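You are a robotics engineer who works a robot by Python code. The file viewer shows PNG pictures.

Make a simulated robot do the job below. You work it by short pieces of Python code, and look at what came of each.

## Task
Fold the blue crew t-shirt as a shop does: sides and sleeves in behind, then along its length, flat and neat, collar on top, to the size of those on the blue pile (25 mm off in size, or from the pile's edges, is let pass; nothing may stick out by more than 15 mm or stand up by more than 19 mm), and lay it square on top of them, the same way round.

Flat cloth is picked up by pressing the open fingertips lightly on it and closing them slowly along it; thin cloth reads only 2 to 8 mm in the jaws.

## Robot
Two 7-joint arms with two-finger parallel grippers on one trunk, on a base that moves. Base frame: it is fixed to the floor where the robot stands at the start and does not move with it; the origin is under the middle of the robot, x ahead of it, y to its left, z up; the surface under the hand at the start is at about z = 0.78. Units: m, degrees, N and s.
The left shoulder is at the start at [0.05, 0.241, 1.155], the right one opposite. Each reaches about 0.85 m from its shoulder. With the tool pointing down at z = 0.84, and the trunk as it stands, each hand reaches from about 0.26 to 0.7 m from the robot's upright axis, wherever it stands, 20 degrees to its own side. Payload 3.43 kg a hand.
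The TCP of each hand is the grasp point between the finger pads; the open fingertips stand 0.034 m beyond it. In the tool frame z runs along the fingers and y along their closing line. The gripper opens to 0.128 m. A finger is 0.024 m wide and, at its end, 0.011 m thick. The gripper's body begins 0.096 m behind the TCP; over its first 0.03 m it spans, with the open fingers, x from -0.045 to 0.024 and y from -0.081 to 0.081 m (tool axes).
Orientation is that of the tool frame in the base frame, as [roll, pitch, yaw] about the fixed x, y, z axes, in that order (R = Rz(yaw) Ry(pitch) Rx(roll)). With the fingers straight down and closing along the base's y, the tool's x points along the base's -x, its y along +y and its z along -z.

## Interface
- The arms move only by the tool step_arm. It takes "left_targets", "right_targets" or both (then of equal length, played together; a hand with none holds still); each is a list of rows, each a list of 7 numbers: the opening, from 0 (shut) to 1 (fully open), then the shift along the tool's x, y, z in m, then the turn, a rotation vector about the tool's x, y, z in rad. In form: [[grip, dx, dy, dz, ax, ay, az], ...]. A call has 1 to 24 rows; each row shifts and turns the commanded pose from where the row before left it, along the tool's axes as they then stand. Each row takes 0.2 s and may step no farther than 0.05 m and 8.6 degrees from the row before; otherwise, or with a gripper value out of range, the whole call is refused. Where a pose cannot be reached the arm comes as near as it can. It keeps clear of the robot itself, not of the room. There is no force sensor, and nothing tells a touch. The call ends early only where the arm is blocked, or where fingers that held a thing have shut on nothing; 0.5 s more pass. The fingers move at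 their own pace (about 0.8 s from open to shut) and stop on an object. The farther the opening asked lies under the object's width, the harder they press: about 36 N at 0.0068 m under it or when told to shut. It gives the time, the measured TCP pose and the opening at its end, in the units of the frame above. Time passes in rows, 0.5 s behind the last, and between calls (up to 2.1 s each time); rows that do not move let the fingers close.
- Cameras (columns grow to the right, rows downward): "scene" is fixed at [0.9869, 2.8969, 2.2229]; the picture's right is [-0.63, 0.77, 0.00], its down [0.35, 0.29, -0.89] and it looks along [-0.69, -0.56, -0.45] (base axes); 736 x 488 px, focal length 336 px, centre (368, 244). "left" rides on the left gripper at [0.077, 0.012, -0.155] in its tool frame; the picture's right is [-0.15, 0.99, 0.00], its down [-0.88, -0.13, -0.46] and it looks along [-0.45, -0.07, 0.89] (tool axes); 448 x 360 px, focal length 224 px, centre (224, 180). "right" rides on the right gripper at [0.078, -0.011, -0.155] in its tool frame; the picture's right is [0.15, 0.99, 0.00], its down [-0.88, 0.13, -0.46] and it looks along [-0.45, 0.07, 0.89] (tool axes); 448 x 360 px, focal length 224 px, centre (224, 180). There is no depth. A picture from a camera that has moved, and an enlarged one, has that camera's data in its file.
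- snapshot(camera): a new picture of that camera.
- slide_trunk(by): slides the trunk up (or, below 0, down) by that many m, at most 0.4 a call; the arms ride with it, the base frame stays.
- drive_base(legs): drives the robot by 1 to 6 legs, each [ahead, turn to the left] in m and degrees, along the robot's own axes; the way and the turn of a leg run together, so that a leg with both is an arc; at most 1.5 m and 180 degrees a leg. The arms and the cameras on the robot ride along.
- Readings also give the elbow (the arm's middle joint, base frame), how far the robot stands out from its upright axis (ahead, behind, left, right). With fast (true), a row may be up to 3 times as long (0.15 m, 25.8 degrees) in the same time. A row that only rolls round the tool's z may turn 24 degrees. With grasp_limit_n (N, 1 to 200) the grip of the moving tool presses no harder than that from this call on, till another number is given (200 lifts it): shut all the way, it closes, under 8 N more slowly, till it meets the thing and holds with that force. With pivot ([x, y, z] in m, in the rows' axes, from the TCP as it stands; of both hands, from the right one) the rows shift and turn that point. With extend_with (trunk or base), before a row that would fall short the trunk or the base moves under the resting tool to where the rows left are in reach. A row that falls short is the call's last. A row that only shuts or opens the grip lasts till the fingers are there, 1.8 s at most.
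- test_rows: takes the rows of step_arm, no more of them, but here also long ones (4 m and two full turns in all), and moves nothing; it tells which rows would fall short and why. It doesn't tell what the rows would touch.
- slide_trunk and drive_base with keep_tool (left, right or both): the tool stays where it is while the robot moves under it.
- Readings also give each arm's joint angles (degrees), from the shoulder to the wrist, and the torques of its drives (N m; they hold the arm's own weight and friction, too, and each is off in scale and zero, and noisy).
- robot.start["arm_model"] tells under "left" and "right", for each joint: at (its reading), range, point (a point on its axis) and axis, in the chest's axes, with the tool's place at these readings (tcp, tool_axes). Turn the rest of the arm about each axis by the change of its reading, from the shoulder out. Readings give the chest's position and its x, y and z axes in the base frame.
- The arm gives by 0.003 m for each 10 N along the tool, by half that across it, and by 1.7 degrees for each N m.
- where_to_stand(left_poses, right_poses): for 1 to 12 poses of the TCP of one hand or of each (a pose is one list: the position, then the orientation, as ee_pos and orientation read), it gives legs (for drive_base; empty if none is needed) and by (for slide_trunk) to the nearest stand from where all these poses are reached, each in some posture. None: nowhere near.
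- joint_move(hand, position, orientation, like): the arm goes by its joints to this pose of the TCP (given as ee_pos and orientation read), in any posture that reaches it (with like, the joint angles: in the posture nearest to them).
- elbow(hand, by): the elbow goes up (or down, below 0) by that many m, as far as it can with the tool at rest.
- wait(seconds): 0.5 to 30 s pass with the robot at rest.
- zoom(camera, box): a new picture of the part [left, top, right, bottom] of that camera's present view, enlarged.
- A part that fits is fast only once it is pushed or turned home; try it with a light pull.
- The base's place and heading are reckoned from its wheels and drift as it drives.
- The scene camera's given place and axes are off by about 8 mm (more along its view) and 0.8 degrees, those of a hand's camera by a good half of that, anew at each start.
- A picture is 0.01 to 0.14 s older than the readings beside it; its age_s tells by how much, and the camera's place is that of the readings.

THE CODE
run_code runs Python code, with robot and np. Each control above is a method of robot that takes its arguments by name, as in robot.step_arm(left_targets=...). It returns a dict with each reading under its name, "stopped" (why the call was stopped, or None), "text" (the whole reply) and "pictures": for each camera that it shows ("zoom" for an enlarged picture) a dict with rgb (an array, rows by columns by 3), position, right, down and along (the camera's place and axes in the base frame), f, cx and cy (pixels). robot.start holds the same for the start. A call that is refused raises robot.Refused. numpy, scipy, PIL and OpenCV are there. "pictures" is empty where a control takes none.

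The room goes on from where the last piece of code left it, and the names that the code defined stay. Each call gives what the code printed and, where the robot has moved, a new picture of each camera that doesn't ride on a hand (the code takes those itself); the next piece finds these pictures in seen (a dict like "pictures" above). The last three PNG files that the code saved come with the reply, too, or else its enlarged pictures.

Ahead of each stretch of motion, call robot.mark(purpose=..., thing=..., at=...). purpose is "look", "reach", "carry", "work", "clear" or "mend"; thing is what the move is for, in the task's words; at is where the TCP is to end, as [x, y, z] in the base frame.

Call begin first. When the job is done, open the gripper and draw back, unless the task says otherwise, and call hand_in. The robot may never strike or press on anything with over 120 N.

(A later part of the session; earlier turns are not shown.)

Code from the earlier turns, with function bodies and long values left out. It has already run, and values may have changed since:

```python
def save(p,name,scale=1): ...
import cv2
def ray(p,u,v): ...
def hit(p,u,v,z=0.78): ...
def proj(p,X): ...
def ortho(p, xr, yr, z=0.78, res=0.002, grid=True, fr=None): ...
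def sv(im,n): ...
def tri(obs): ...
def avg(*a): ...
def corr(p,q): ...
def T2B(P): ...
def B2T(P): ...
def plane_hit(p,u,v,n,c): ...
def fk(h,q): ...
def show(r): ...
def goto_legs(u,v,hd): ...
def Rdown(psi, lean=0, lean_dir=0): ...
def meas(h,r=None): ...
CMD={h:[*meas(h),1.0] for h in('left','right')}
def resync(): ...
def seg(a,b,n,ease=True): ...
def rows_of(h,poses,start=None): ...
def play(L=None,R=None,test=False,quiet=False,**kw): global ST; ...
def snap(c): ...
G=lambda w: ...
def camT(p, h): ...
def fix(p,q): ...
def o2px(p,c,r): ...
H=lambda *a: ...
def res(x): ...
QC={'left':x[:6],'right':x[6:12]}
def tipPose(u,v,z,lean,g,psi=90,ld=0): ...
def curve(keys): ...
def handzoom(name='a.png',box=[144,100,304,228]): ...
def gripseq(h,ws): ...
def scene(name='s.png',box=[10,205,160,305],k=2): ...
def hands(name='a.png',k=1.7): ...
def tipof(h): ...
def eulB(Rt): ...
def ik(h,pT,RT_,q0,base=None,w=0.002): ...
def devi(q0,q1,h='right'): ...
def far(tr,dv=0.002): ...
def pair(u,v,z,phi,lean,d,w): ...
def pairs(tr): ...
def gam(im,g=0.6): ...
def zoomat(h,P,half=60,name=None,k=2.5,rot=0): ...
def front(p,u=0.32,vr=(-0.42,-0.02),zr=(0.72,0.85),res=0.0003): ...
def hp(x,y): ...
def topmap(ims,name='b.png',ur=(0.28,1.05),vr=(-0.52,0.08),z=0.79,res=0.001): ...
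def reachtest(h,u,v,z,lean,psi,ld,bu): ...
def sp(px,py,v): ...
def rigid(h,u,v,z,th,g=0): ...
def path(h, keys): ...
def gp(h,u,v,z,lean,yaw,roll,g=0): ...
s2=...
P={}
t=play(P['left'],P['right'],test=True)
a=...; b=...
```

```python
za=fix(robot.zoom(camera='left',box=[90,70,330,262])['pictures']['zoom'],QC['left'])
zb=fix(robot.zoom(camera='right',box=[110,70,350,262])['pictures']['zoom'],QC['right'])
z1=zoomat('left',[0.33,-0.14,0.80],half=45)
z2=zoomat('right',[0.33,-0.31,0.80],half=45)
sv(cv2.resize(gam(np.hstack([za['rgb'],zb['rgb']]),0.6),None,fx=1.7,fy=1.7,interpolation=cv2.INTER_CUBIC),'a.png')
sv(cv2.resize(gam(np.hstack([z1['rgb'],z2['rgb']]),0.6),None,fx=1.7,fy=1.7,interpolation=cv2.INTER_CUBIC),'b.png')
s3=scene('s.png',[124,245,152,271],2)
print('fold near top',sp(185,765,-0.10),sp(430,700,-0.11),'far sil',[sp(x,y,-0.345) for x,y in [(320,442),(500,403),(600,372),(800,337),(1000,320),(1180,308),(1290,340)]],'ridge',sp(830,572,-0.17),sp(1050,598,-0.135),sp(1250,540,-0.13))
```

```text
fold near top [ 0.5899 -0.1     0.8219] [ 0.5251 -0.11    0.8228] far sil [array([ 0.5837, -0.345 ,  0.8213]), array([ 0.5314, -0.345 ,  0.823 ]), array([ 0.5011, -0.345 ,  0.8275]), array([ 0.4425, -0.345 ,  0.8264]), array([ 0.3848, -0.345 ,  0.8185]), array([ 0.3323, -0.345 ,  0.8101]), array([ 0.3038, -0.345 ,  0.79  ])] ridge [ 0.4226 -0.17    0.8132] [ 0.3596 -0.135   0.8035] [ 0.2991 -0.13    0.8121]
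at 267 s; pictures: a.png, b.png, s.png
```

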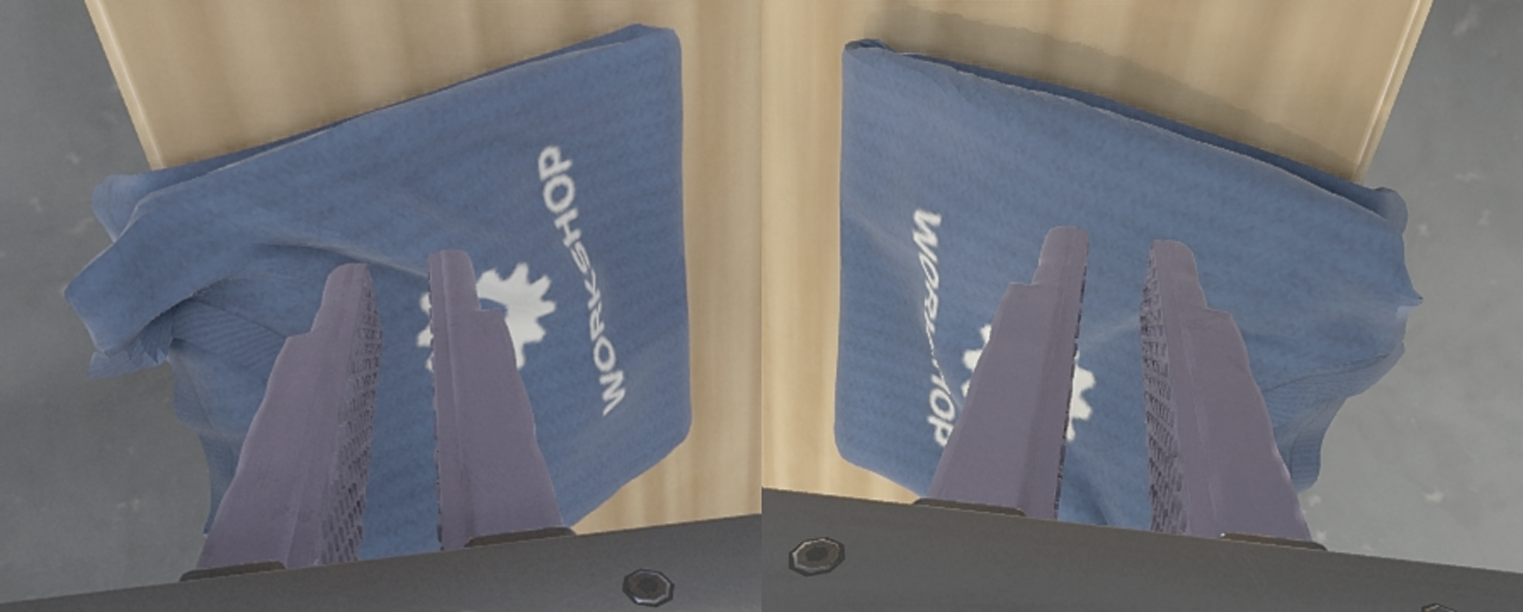

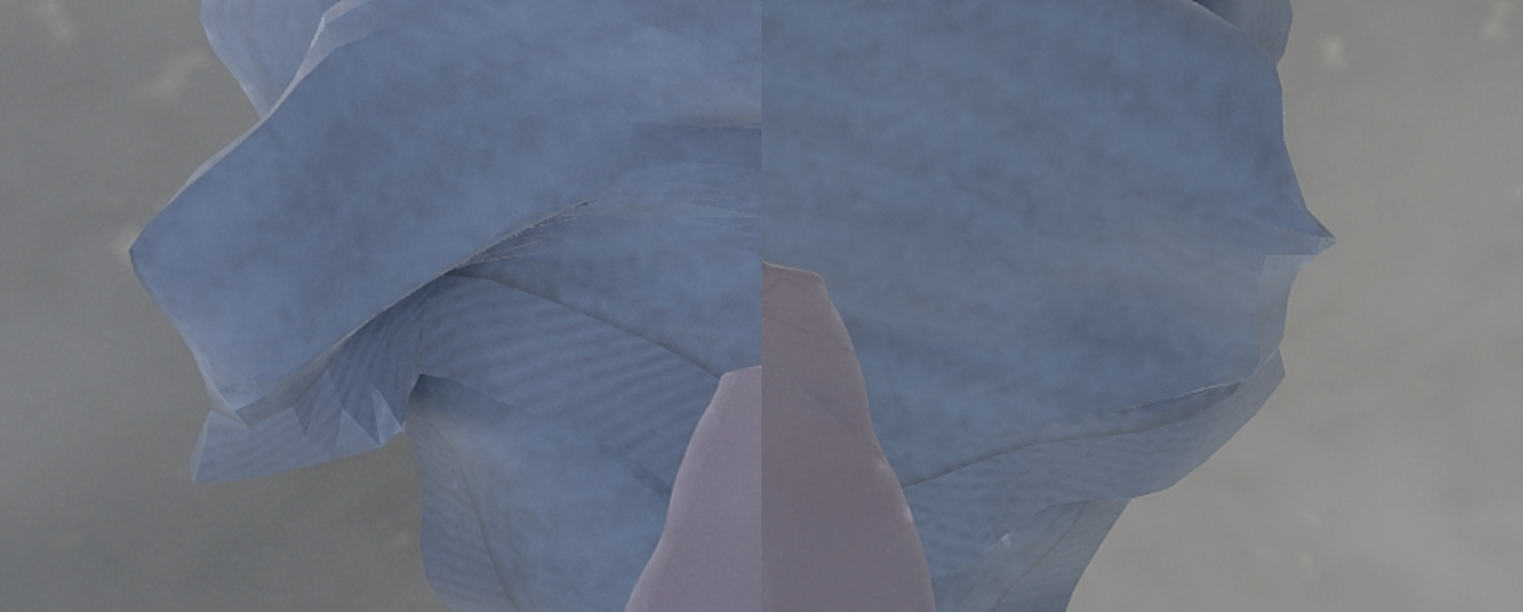

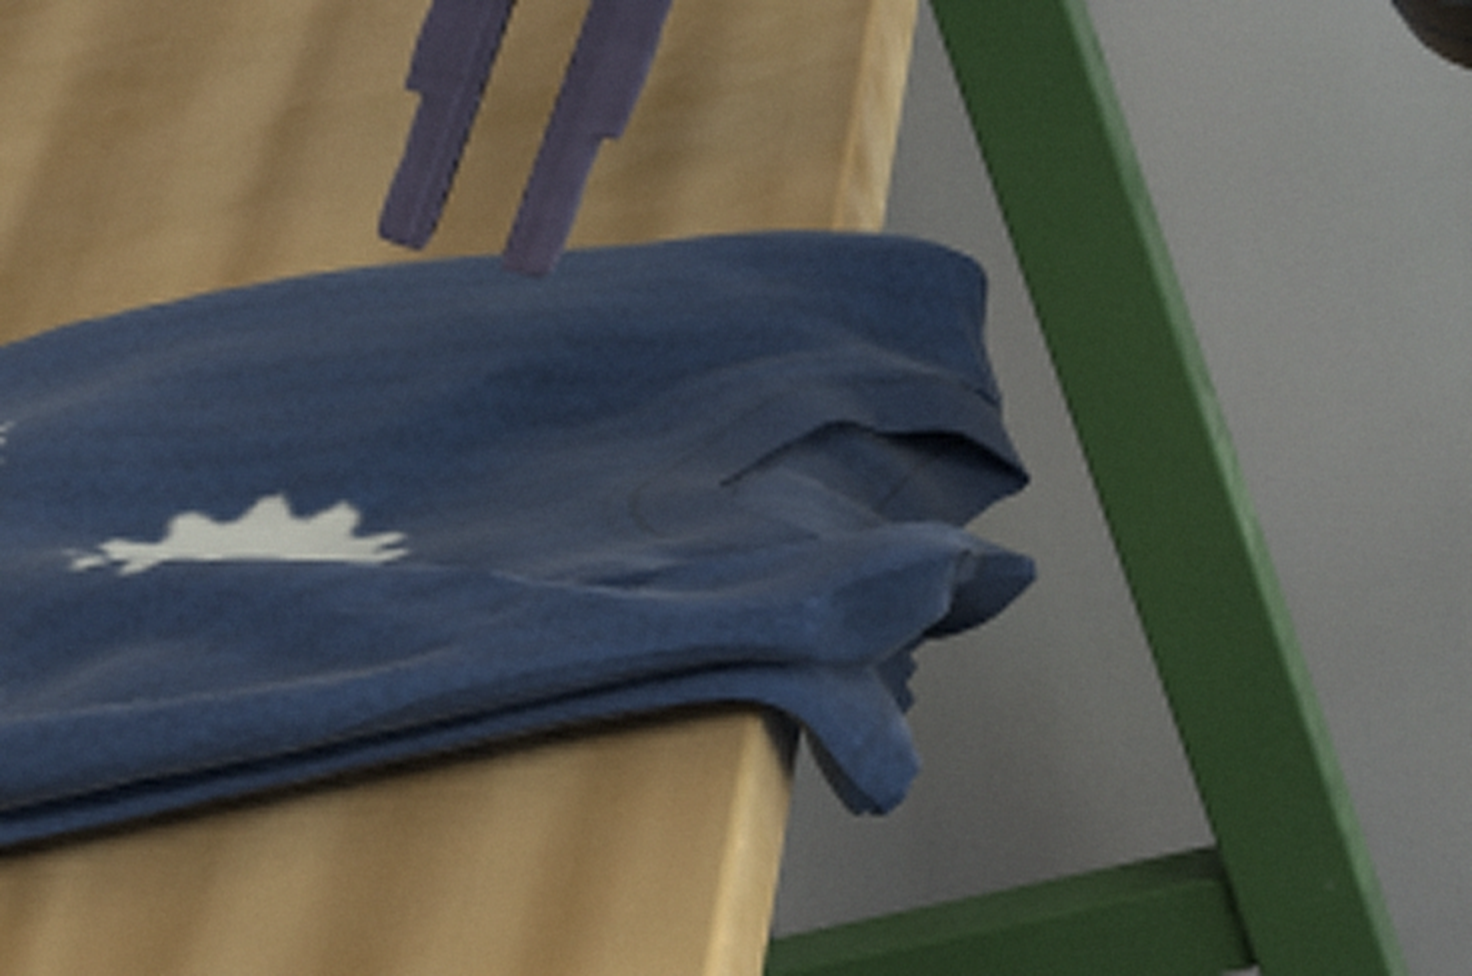

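```python
from scipy.ndimage import gaussian_filter,uniform_filter
def mosaic(h,ur,vr,z0=0.81,n=2):
    p=fix(snap(h),QC[h]);C=proj(p,T2B(np.array([[u,v,z0] for u in ur for v in vr])))[0]
    x0,y0=np.maximum(C.min(0)-8,0);x1,y1=np.minimum(C.max(0)+8,[448,360]);out=[]
    for i in range(n):
        for j in range(n):
            bx=[int(max(0,x0+(x1-x0)*i/n-6)),int(max(0,y0+(y1-y0)*j/n-6)),int(min(448,x0+(x1-x0)*(i+1)/n+6)),int(min(360,y0+(y1-y0)*(j+1)/n+6))]
            out.append(fix(robot.zoom(camera=h,box=bx)['pictures']['zoom'],QC[h]))
    return out
def orth_m(ms,ur,vr,z,res):
    acc=None
    for p in ms:
        im=ortho(p,ur,vr,z=z,res=res,grid=False,fr=T2B).astype(np.float32)
        m=cv2.erode((im.sum(2)>0).astype(np.uint8),np.ones((5,5)))>0
        if acc is None: acc=np.zeros_like(im)
        acc[m]=im[m]
    return acc
def hmap(mA,mB,ur,vr,zs,res=0.001,win=9):
    sc=[]
    for z in zs:
        f=[]
        for ms in (mA,mB):
            im=orth_m(ms,ur,vr,z,res);blue=(im[...,2]>im[...,0]*1.45)|(im.min(2)>130)
            g=np.log(im.mean(2)+5);g=gaussian_filter(g,0.9)-gaussian_filter(g,4)
            g=g/np.sqrt(gaussian_filter(g*g,5)+1e-7)*cv2.erode(blue.astype(np.uint8),np.ones((7,7)));f.append(g)
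        sc.append(gaussian_filter(f[0]*f[1],win))
    sc=np.array(sc);return np.array(zs)[sc.argmax(0)],sc.max(0)
def showh(H,C,ur,vr,z0,z1,name,thr=0.2,res=0.001,step=0.03):
    im=cv2.applyColorMap((np.clip((H-z0)/(z1-z0),0,1)*255).astype(np.uint8),cv2.COLORMAP_JET)[...,::-1].copy();im[C<thr]=40
    im=cv2.resize(im,None,fx=2.5,fy=2.5,interpolation=cv2.INTER_NEAREST)
    for i in range(15,H.shape[0],int(step/res)):
        cv2.putText(im,'%.2f'%(ur[1]-i*res),(0,int(i*2.5)),0,0.4,(255,255,255),1)
        for j in range(15,H.shape[1],int(step/res)):
            if C[i,j]>thr: cv2.putText(im,'%d'%round((H[i,j]-z0)*1000),(int(j*2.5),int(i*2.5)),0,0.5,(0,0,0),2)
    for j in range(15,H.shape[1],int(step/res)): cv2.putText(im,'%.2f'%(vr[1]-j*res),(int(j*2.5)-10,12),0,0.4,(255,255,255),1)
    sv(im,name)
ur=(0.29,0.64);vr=(-0.39,-0.06)
mA=mosaic('left',ur,vr);mB=mosaic('right',ur,vr)
H,C=hmap(mA,mB,ur,vr,np.arange(0.785,0.84,0.001))
showh(H,C,ur,vr,0.78,0.835,'a.png')
sv(gam(np.hstack([orth_m(m,ur,vr,0.81,0.0005) for m in (mA,mB)]).astype(np.uint8),0.6),'b.png')
```

```text
at 267 s; pictures: a.png, b.png
```

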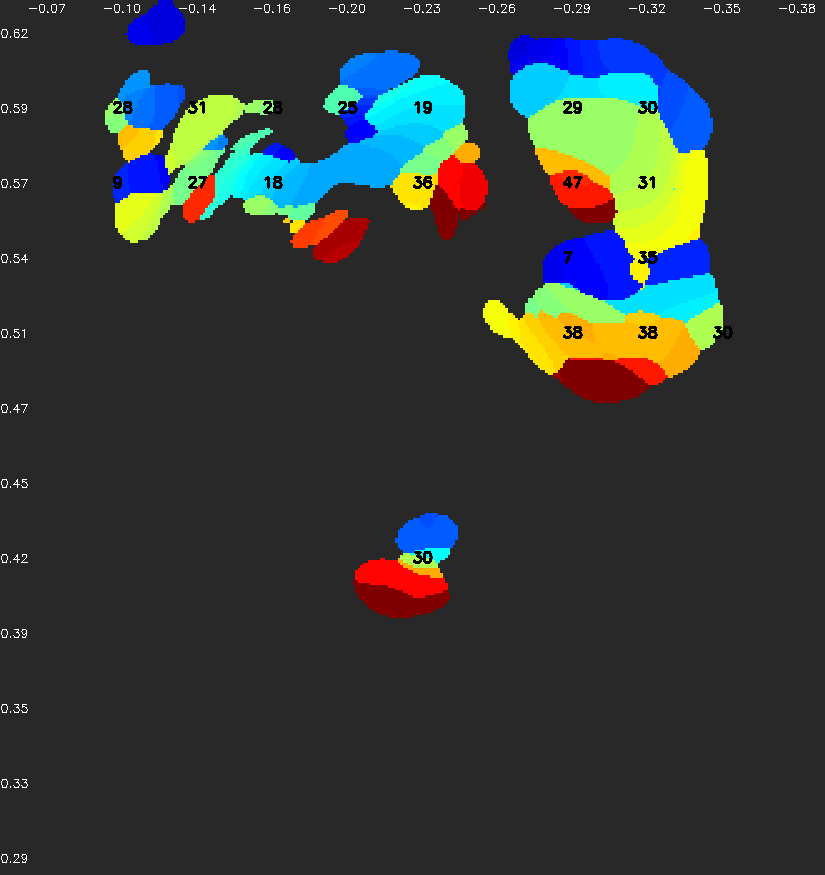

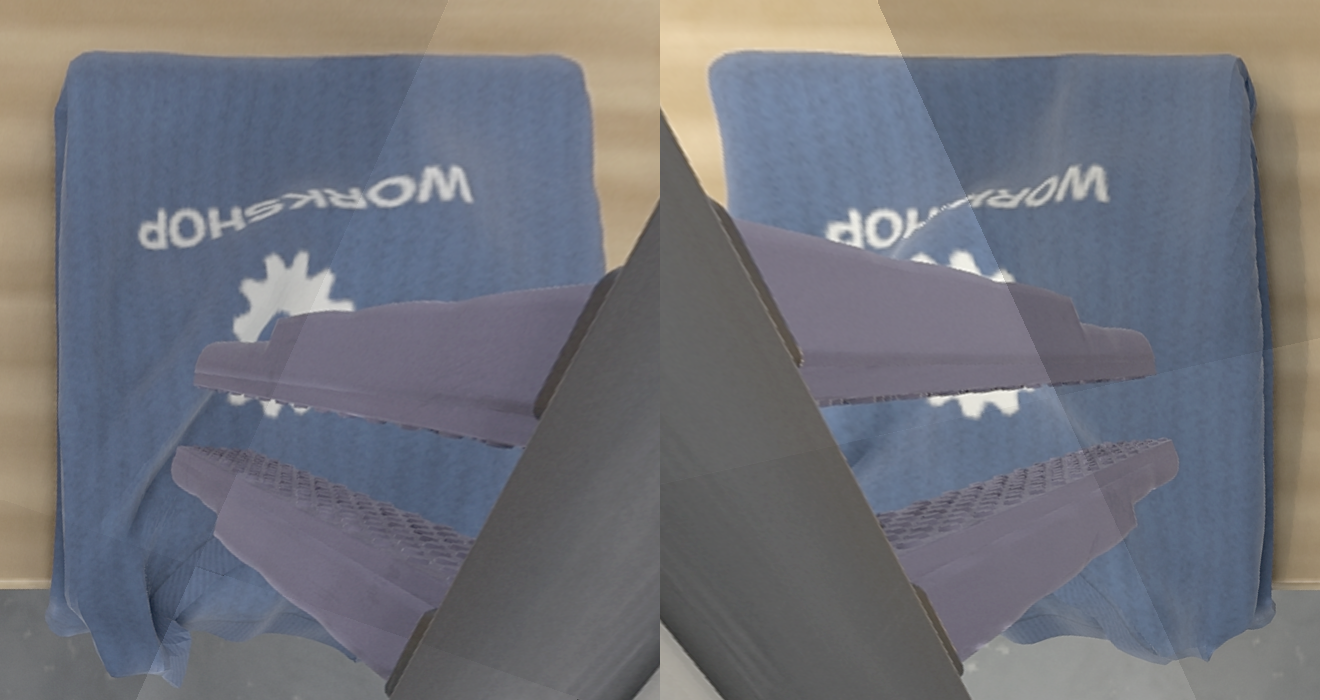

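```python
h='left'
P=path(h,[(0,CMD[h]),(4,gp(h,0.345,-0.178,0.845,26,2,0,0)),(7,gp(h,0.328,-0.183,0.797,24,0,0,0)),(10,gp(h,0.325,-0.158,0.794,24,0,0,0)),(14,gp(h,0.322,-0.122,0.791,24,0,0,0)),(16,gp(h,0.322,-0.118,0.812,24,0,0,0)),(21,gp(h,0.345,-0.115,0.89,15,0,0,0))])
t=play(P,None,test=True)
print(min(np.linalg.norm((p[0]-0.12*p[1][:,2])-(CMD['right'][0]-0.12*CMD['right'][1][:,2])) for p in P))
Rr=seg(CMD['right'],gp('right',0.345,-0.375,0.92,15,0,0,G(0.04)),6);Rr=Rr+[Rr[-1]]*(len(P)-6)
t=play(P,Rr,test=True)
if 'every row' in t['text']:
    robot.mark(purpose='work',thing='blue crew t-shirt',at=T2B(P[13][0]).tolist())
    r=play(P,Rr)
    a,b=hands();topmap([a,b],ur=(0.26,0.68),vr=(-0.43,-0.03),res=0.0006,z=0.805);s=scene('s.png',[96,238,152,276],2)
```

```text
every row is in reach
0.18522026147834758
every row is in reach
stopped: None t 271.5
left T [ 0.3352 -0.1158  0.9233] [164.8, -0.1, 66.4] w 0.0 q [71.1, 20.3, -62.9, 84.7, 56.8, -98.9, -36.2] tq [16.22, -0.01, 4.86, 1.56, -0.4, 0.31, 0.08]
right T [ 0.3353 -0.375   0.9537] [-164.8, -0.1, -113.4] w 0.0405 q [72.5, 28.3, -59.4, 88.7, 60.6, -101.5, -40.3] tq [15.05, 0.59, 5.33, 1.53, -0.12, 0.26, -0.21]
base T [-0.233 -0.216] 0.1 chest z 1.1546
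left err mm [-1.  -0.8  0.5] deg [ 0.1 -0.2 -0.1]
right err mm [-0.9 -0.   0.9] deg [-0.1 -0.2  0.1]
at 272 s; pictures: scene, a.png, b.png, s.png
```

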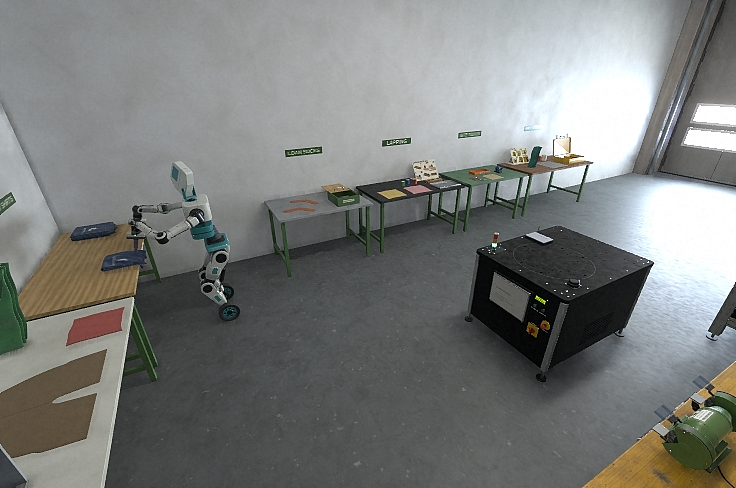

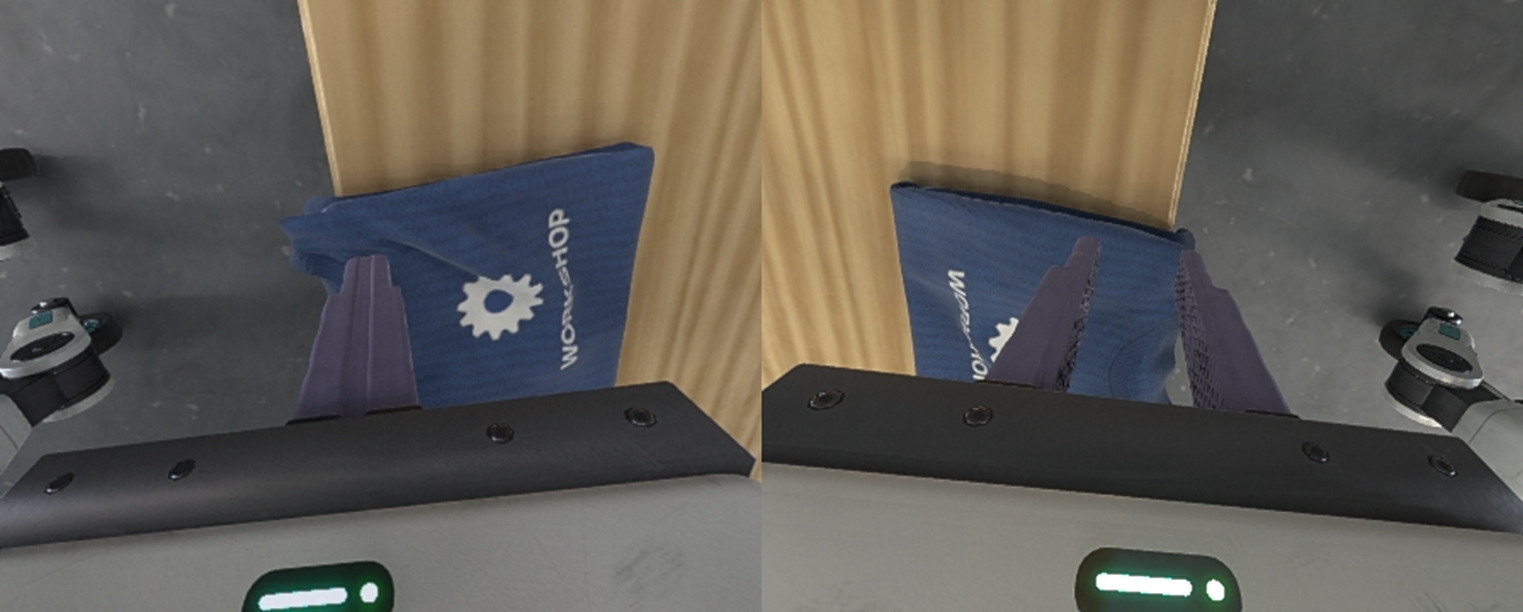

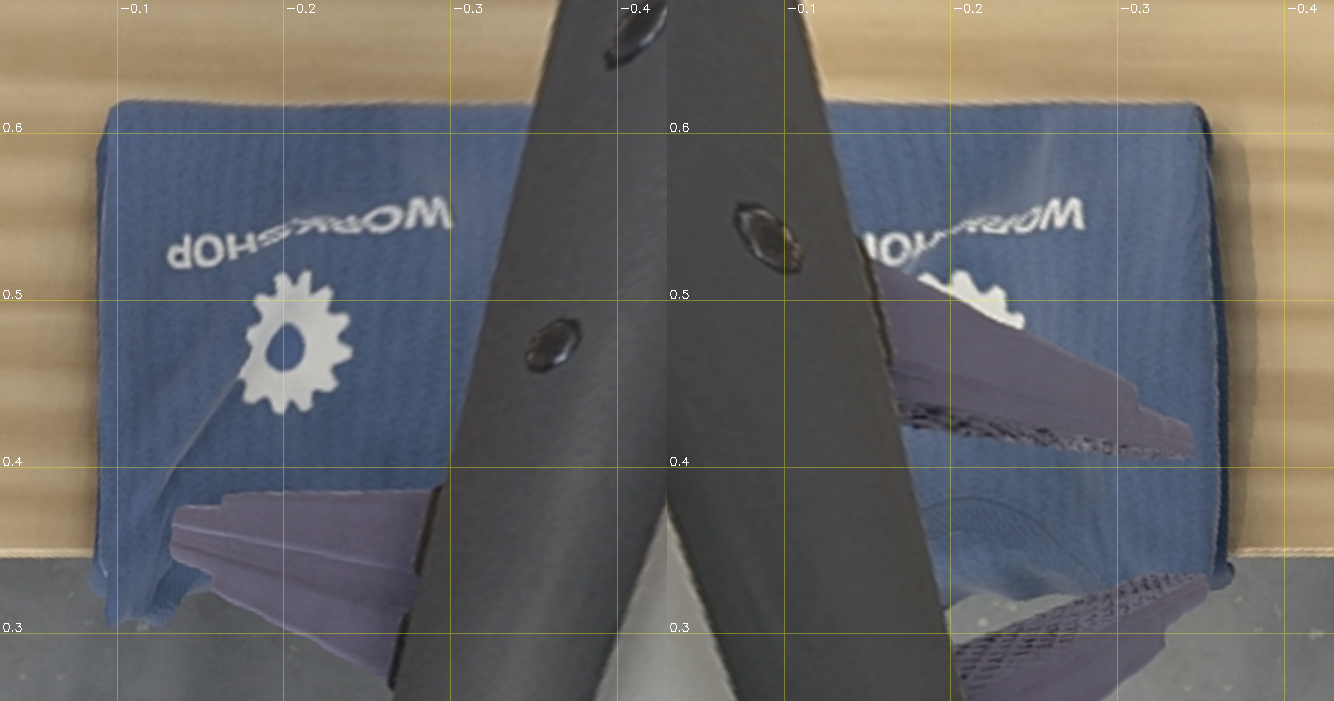

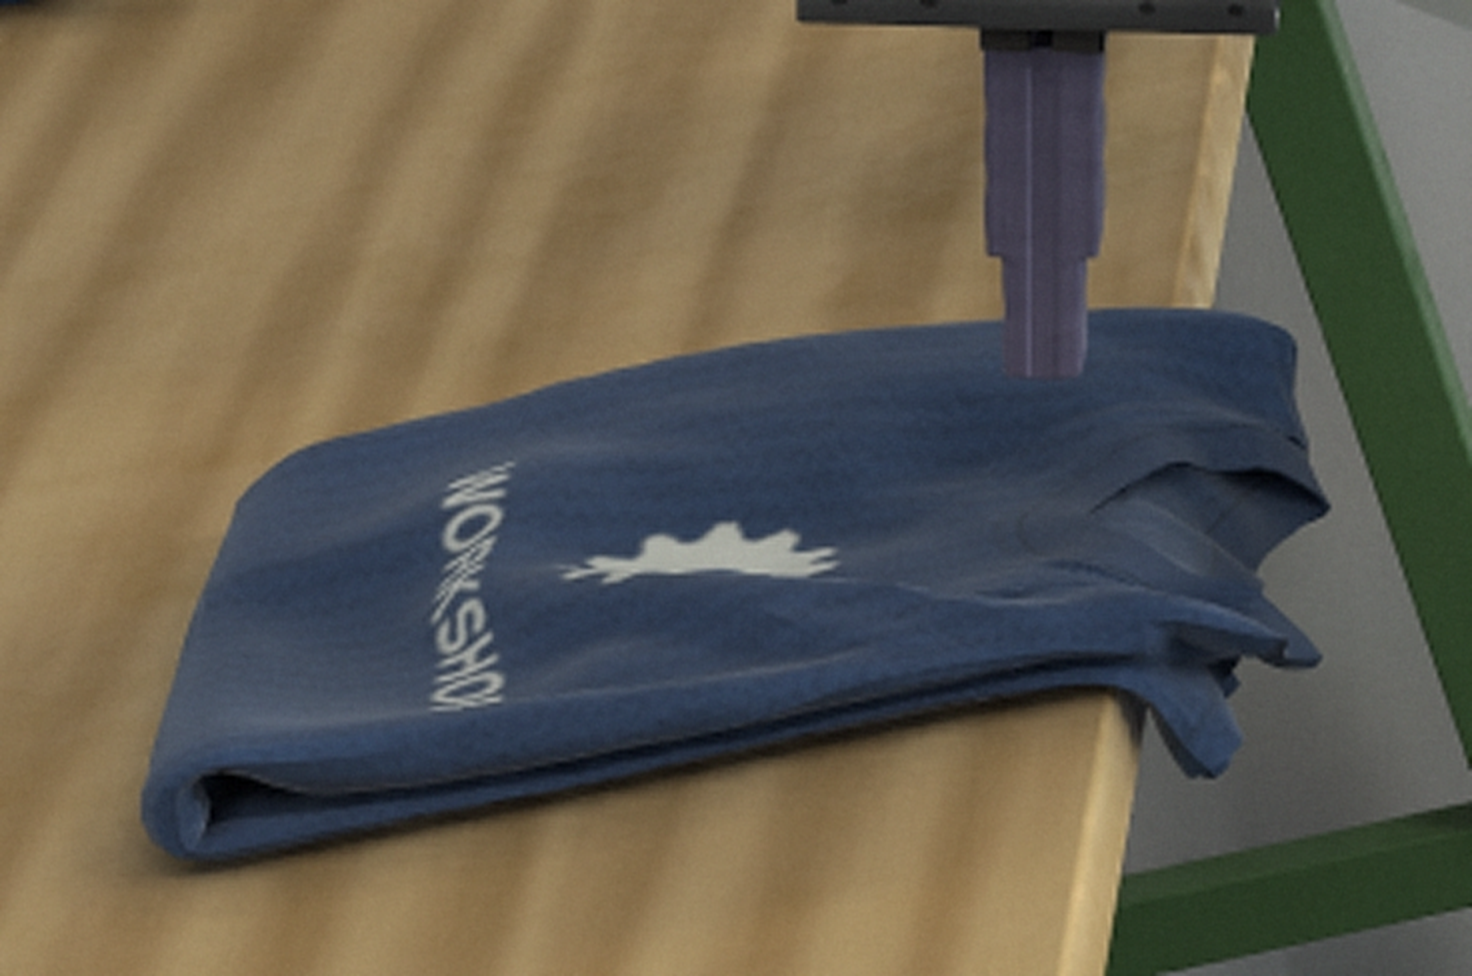

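```python
s_before=s
robot.mark(purpose='work',thing='blue crew t-shirt',at=T2B([0.604,-0.113,0.82]).tolist())
r=robot.drive_base(legs=[[0.235,0]]);ST=r;resync()
def pat(h,u,v,zp,w,psi,n0=5,up=0.845,hold=2):
    A=tipPose(u,v,0.83,0,G(w),psi);B=tipPose(u,v,zp,0,G(w),psi);C_=tipPose(u,v,up,0,G(w),psi)
    return path(h,[(0,CMD[h]),(n0,A),(n0+3,B)])+[B]*hold+seg(B,C_,3)
L=pat('left',0.604,-0.113,0.7855,0,90,up=0.85);R=pat('right',0.475,-0.282,0.7885,0.04,-90,up=0.85)
t=play(L,R,test=True)
if 'every row' in t['text']:
    r=play(L[:10],R[:10]);sp_=scene('b.png',[96,238,152,276],2)
    r=play(L[10:],R[10:])
    a,b=hands();s=scene('s.png',[96,238,152,276],2)
```

```text
every row is in reach
stopped: None t 275.6
left T [ 0.6042 -0.1135  0.8228] [179.9, 0.0, 66.3] w 0.0 q [71.4, 4.5, -64.5, 41.3, 60.0, -90.9, -58.0] tq [14.48, -0.68, 1.78, 1.63, 0.15, 0.25, 0.08]
right T [ 0.4755 -0.2815  0.8262] [-179.6, -0.1, -113.6] w 0.0403 q [63.3, 17.9, -69.7, 85.9, 63.3, -98.5, -28.4] tq [11.37, -0.24, 3.32, 1.6, 0.23, 0.27, -0.12]
base T [-0.003 -0.216] 0.1 chest z 1.1544
left err mm [ 0.2 -0.5  3.3] deg [-0.  -0.1 -0.2]
right err mm [0.5 0.5 3.7] deg [-0.1 -0.4 -0.1]
stopped: None t 277.0
left T [ 0.6043 -0.1131  0.8841] [-180.0, 0.0, 66.4] w 0.0 q [75.8, 6.0, -62.3, 45.7, 61.5, -97.9, -56.0] tq [18.16, -0.45, 3.19, 1.56, -0.05, 0.08, 0.01]
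right T [ 0.4753 -0.2818  0.8838] [-179.8, 0.0, -113.6] w 0.0405 q [70.5, 18.7, -69.9, 88.3, 70.6, -102.3, -25.7] tq [14.11, 0.1, 5.38, 1.59, 0.09, 0.07, -0.17]
base T [-0.003 -0.216] 0.1 chest z 1.1556
left err mm [ 0.3 -0.1  0.1] deg [ 0.   0.  -0.1]
right err mm [ 0.3  0.2 -0.2] deg [-0.  -0.2 -0.1]
at 277 s; pictures: scene, b.png, a.png, s.png
```

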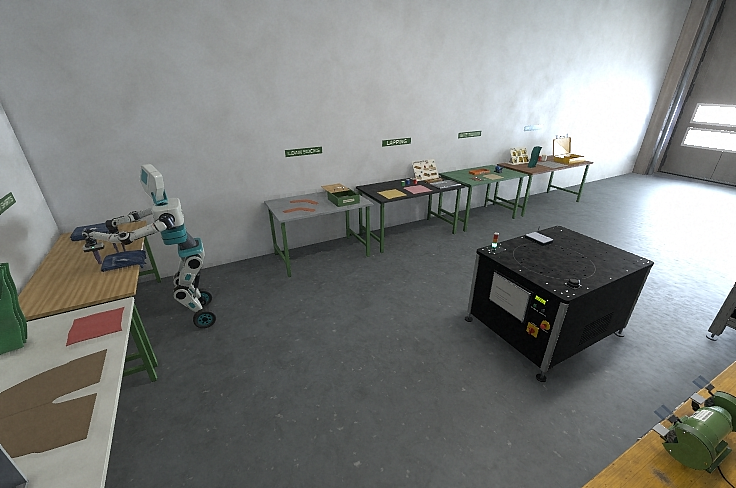

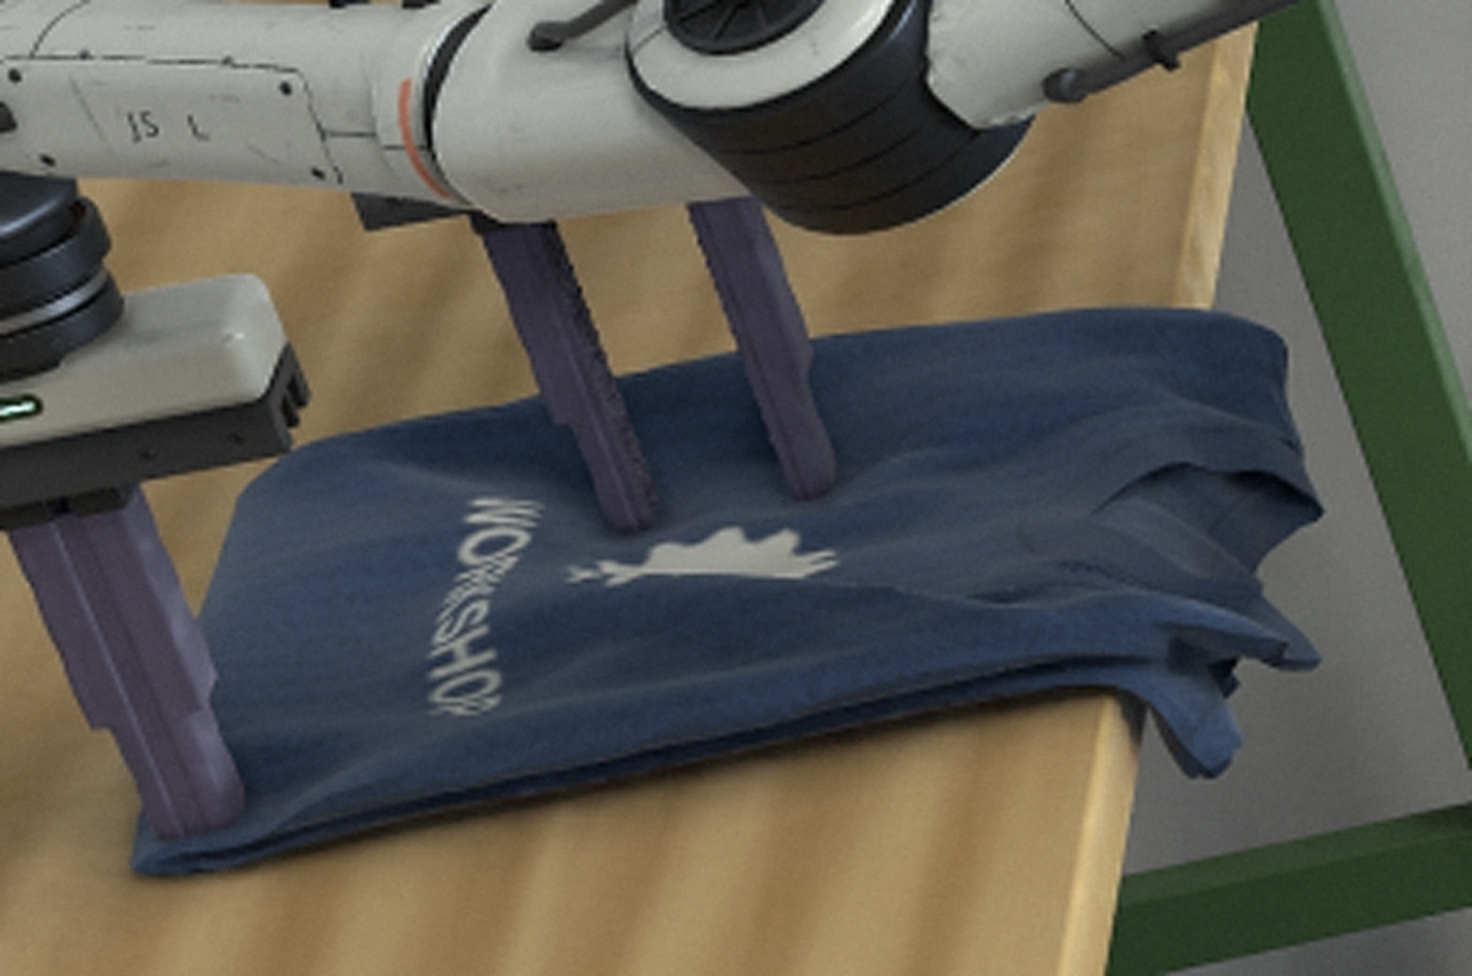

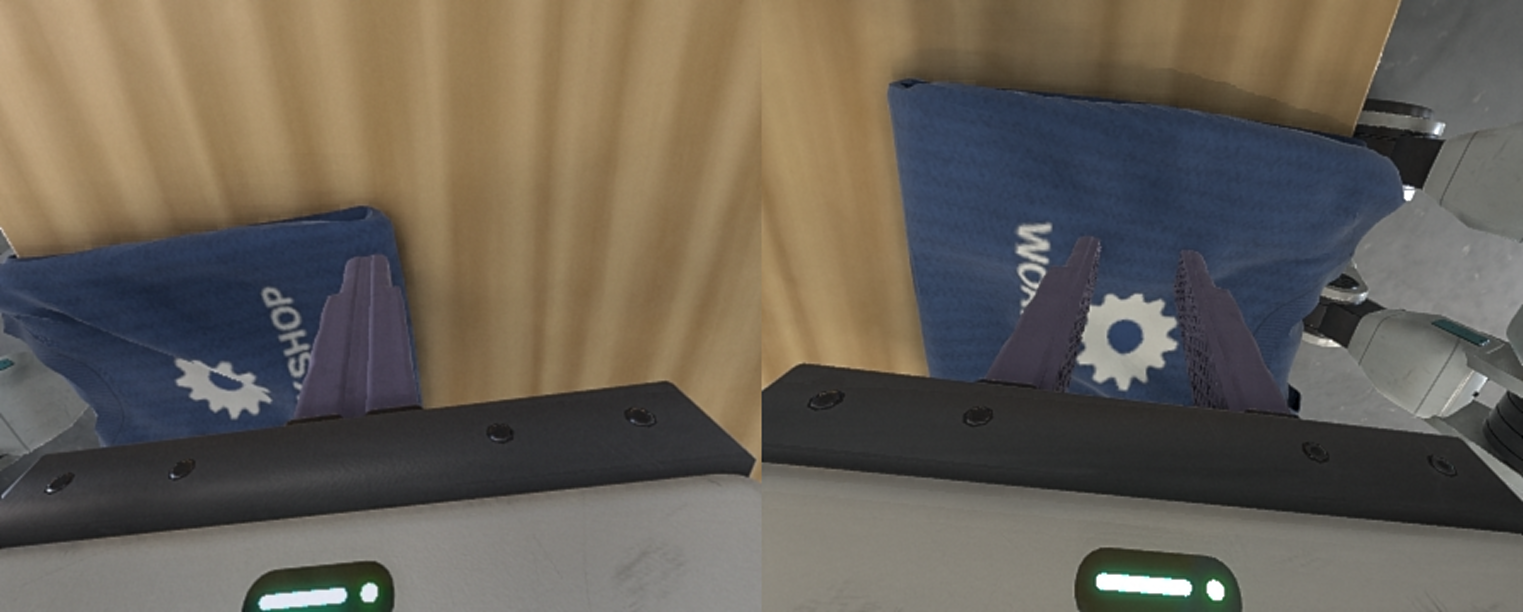

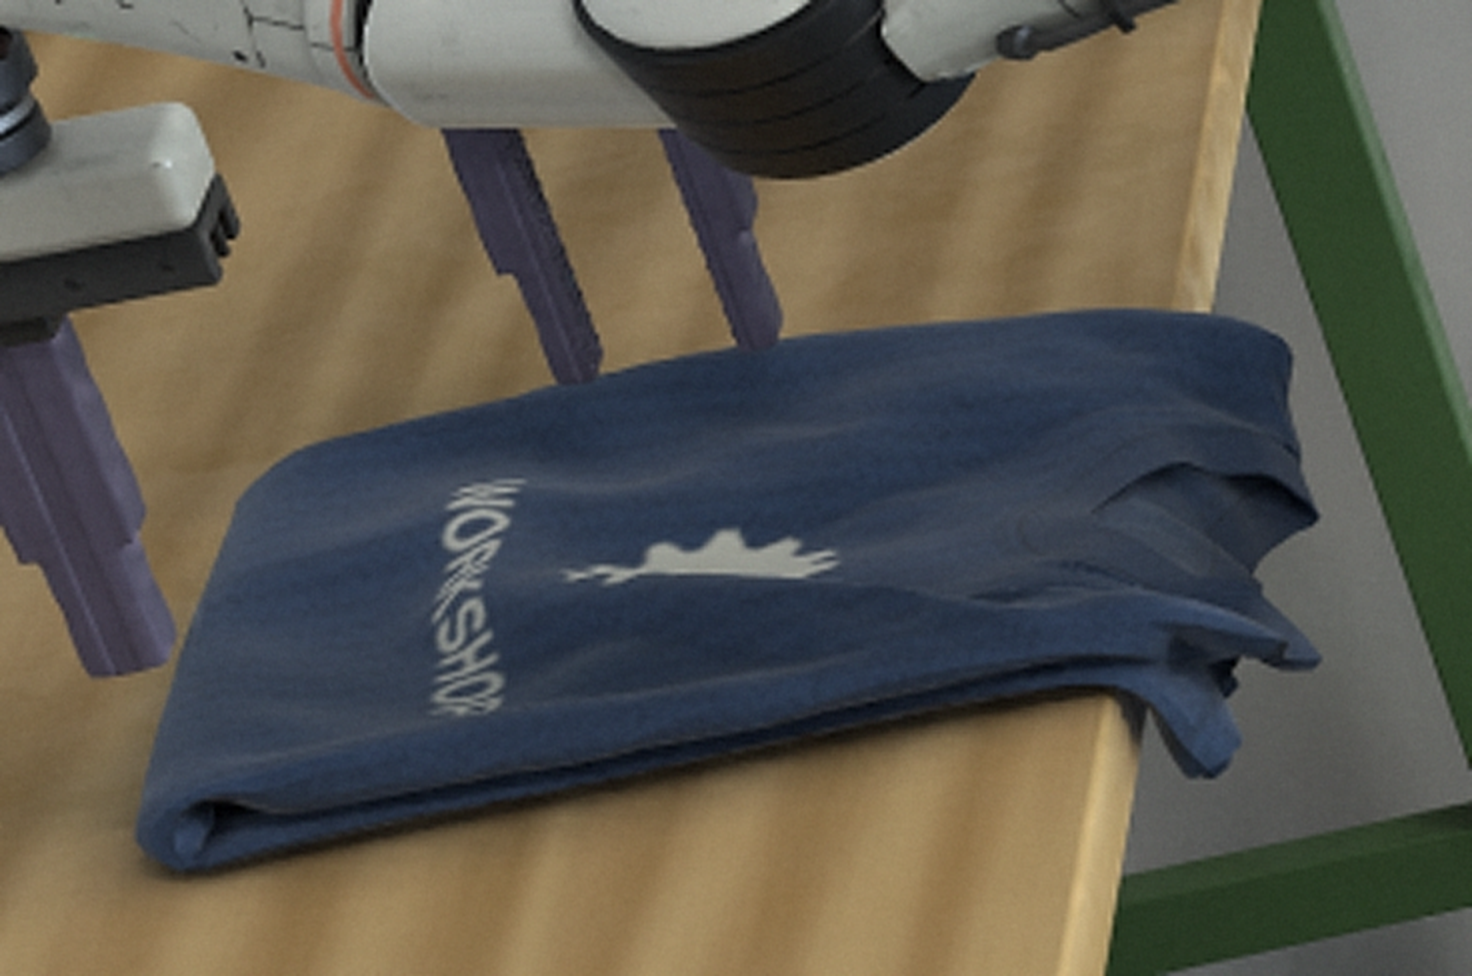

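```python
def pats(h,lst,psi,start=None,top=0.833,last=0.87,n0=3):
    cur=start or CMD[h];out=[]
    for i,(u,v,zp,w) in enumerate(lst):
        A=tipPose(u,v,top-0.008,0,G(w),psi);B=tipPose(u,v,zp,0,G(w),psi);C_=tipPose(u,v,top if i<len(lst)-1 else last,0,G(w),psi)
        out+=path(h,[(0,cur),(n0,A),(n0+2,B)])+[B]*2+seg(B,C_,2 if i<len(lst)-1 else 4);cur=C_
    return out
L=pats('left',[(0.606,-0.165,0.7855,0),(0.606,-0.22,0.7855,0),(0.55,-0.11,0.7855,0.03)],90,top=0.838)
R=pats('right',[(0.475,-0.343,0.7875,0.04),(0.40,-0.335,0.7875,0.03),(0.585,-0.341,0.7855,0.03)],-90,top=0.842,last=0.845)
R2=pats('right',[(0.585,-0.283,0.7855,0.03)],-90,start=R[-1],top=0.842,last=0.89)
R=R[:-2]+R2;L=L+seg(L[-1],tipPose(0.53,-0.07,0.90,0,G(0.03),90),len(R)-len(L))
print(len(L),len(R),max(np.linalg.norm(x[i+1][0]-x[i][0]) for x in (L,R) for i in range(len(L)-1)),min(np.linalg.norm(l[0]-r_[0]) for l,r_ in zip(L,R)))
t=play(L,R,test=True)
if 'every row' in t['text']:
    robot.mark(purpose='work',thing='blue crew t-shirt',at=T2B([0.585,-0.283,0.82]).tolist())
    r=play(L,R)
    a,b=hands();topmap([a,b],ur=(0.26,0.68),vr=(-0.43,-0.03),res=0.0006,z=0.805);s=scene('s.png',[96,238,152,276],2)
```

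```text
38 38 0.09186796123731712 0.1835578156347241
left hand would fall short: row 6, 7, 8, 9 (row 6: the arm would meet the robot's body; short by 0.011 m and 0.0 degrees; another posture of the arm reaches the last pose; with extend_with the robot looks for a place from which the rows are in reach)
at 277 s; pictures: scene
```

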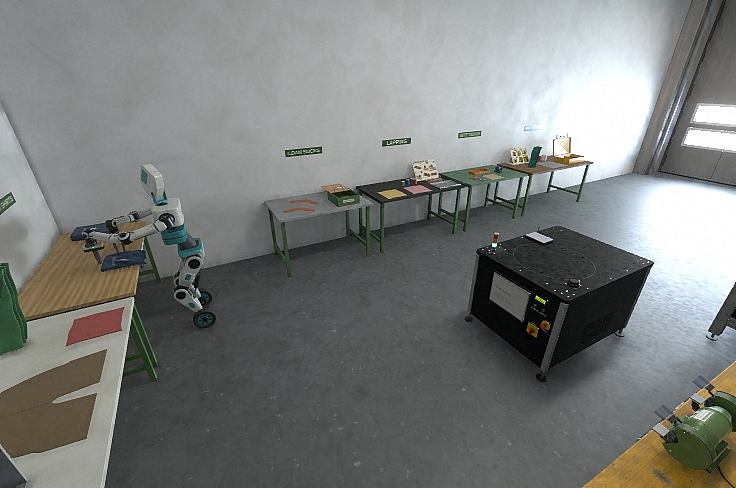

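```python
L=pats('left',[(0.606,-0.155,0.7855,0),(0.606,-0.198,0.7855,0),(0.55,-0.11,0.7855,0.03)],90,top=0.838,n0=4)
R=pats('right',[(0.40,-0.335,0.7875,0.03),(0.48,-0.343,0.7875,0.035),(0.583,-0.341,0.7855,0.03),(0.583,-0.278,0.7855,0.03)],-90,top=0.842,last=0.88,n0=4)
L=L+seg(L[-1],tipPose(0.53,-0.07,0.90,0,G(0.03),90),len(R)-len(L))
print(len(L),len(R),max(np.linalg.norm(x[i+1][0]-x[i][0]) for x in (L,R) for i in range(len(L)-1)),min(np.linalg.norm(l[0]-r_[0]) for l,r_ in zip(L,R)))
t=play(L,R,test=True)
if 'every row' in t['text']:
    robot.mark(purpose='work',thing='blue crew t-shirt',at=T2B([0.583,-0.278,0.82]).tolist())
    r=play(L[:20],R[:20]);r=play(L[20:],R[20:])
    a,b=hands();topmap([a,b],ur=(0.26,0.68),vr=(-0.43,-0.03),res=0.0006,z=0.805);s=scene('s.png',[96,238,152,276],2)
```

```text
42 42 0.040747979089883805 0.1819886118728907
every row is in reach
stopped: None t 281.7
left T [ 0.6065 -0.1982  0.8726] [-180.0, 0.0, 66.4] w 0.0 q [80.4, -12.0, -64.6, 21.8, 61.2, -91.0, -58.7] tq [18.82, -1.34, 1.4, 1.57, -0.05, 0.12, -0.01]
right T [ 0.4803 -0.3431  0.8764] [-179.9, 0.1, -113.7] w 0.0343 q [71.4, 28.8, -72.0, 92.3, 73.8, -98.9, -30.2] tq [14.74, 0.01, 5.6, 1.27, 0.07, -0.04, -0.12]
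base T [-0.003 -0.216] 0.1 chest z 1.1544
left err mm [ 0.5 -0.2  0.6] deg [ 0.   0.  -0.1]
right err mm [ 0.3 -0.1  0.4] deg [ 0.1 -0.1 -0.2]
stopped: None t 287.4
left T [ 0.5298 -0.0701  0.9347] [-179.9, -0.2, 66.3] w 0.0308 q [79.4, 25.7, -70.1, 79.2, 77.4, -103.1, -39.8] tq [16.0, 0.66, 5.44, 0.61, -0.05, 0.08, 0.05]
right T [ 0.5826 -0.2771  0.9144] [-179.9, 0.1, -113.5] w 0.0312 q [81.3, 5.6, -71.4, 51.6, 72.0, -98.1, -46.6] tq [17.2, -0.04, 3.84, 1.84, 0.05, 0.07, -0.05]
base T [-0.003 -0.216] 0.1 chest z 1.1542
left err mm [-0.2 -0.1  0.7] deg [ 0.2  0.1 -0.2]
right err mm [-0.4  0.9  0.4] deg [ 0.1 -0.1  0. ]
at 287 s; pictures: scene, a.png, b.png, s.png
```

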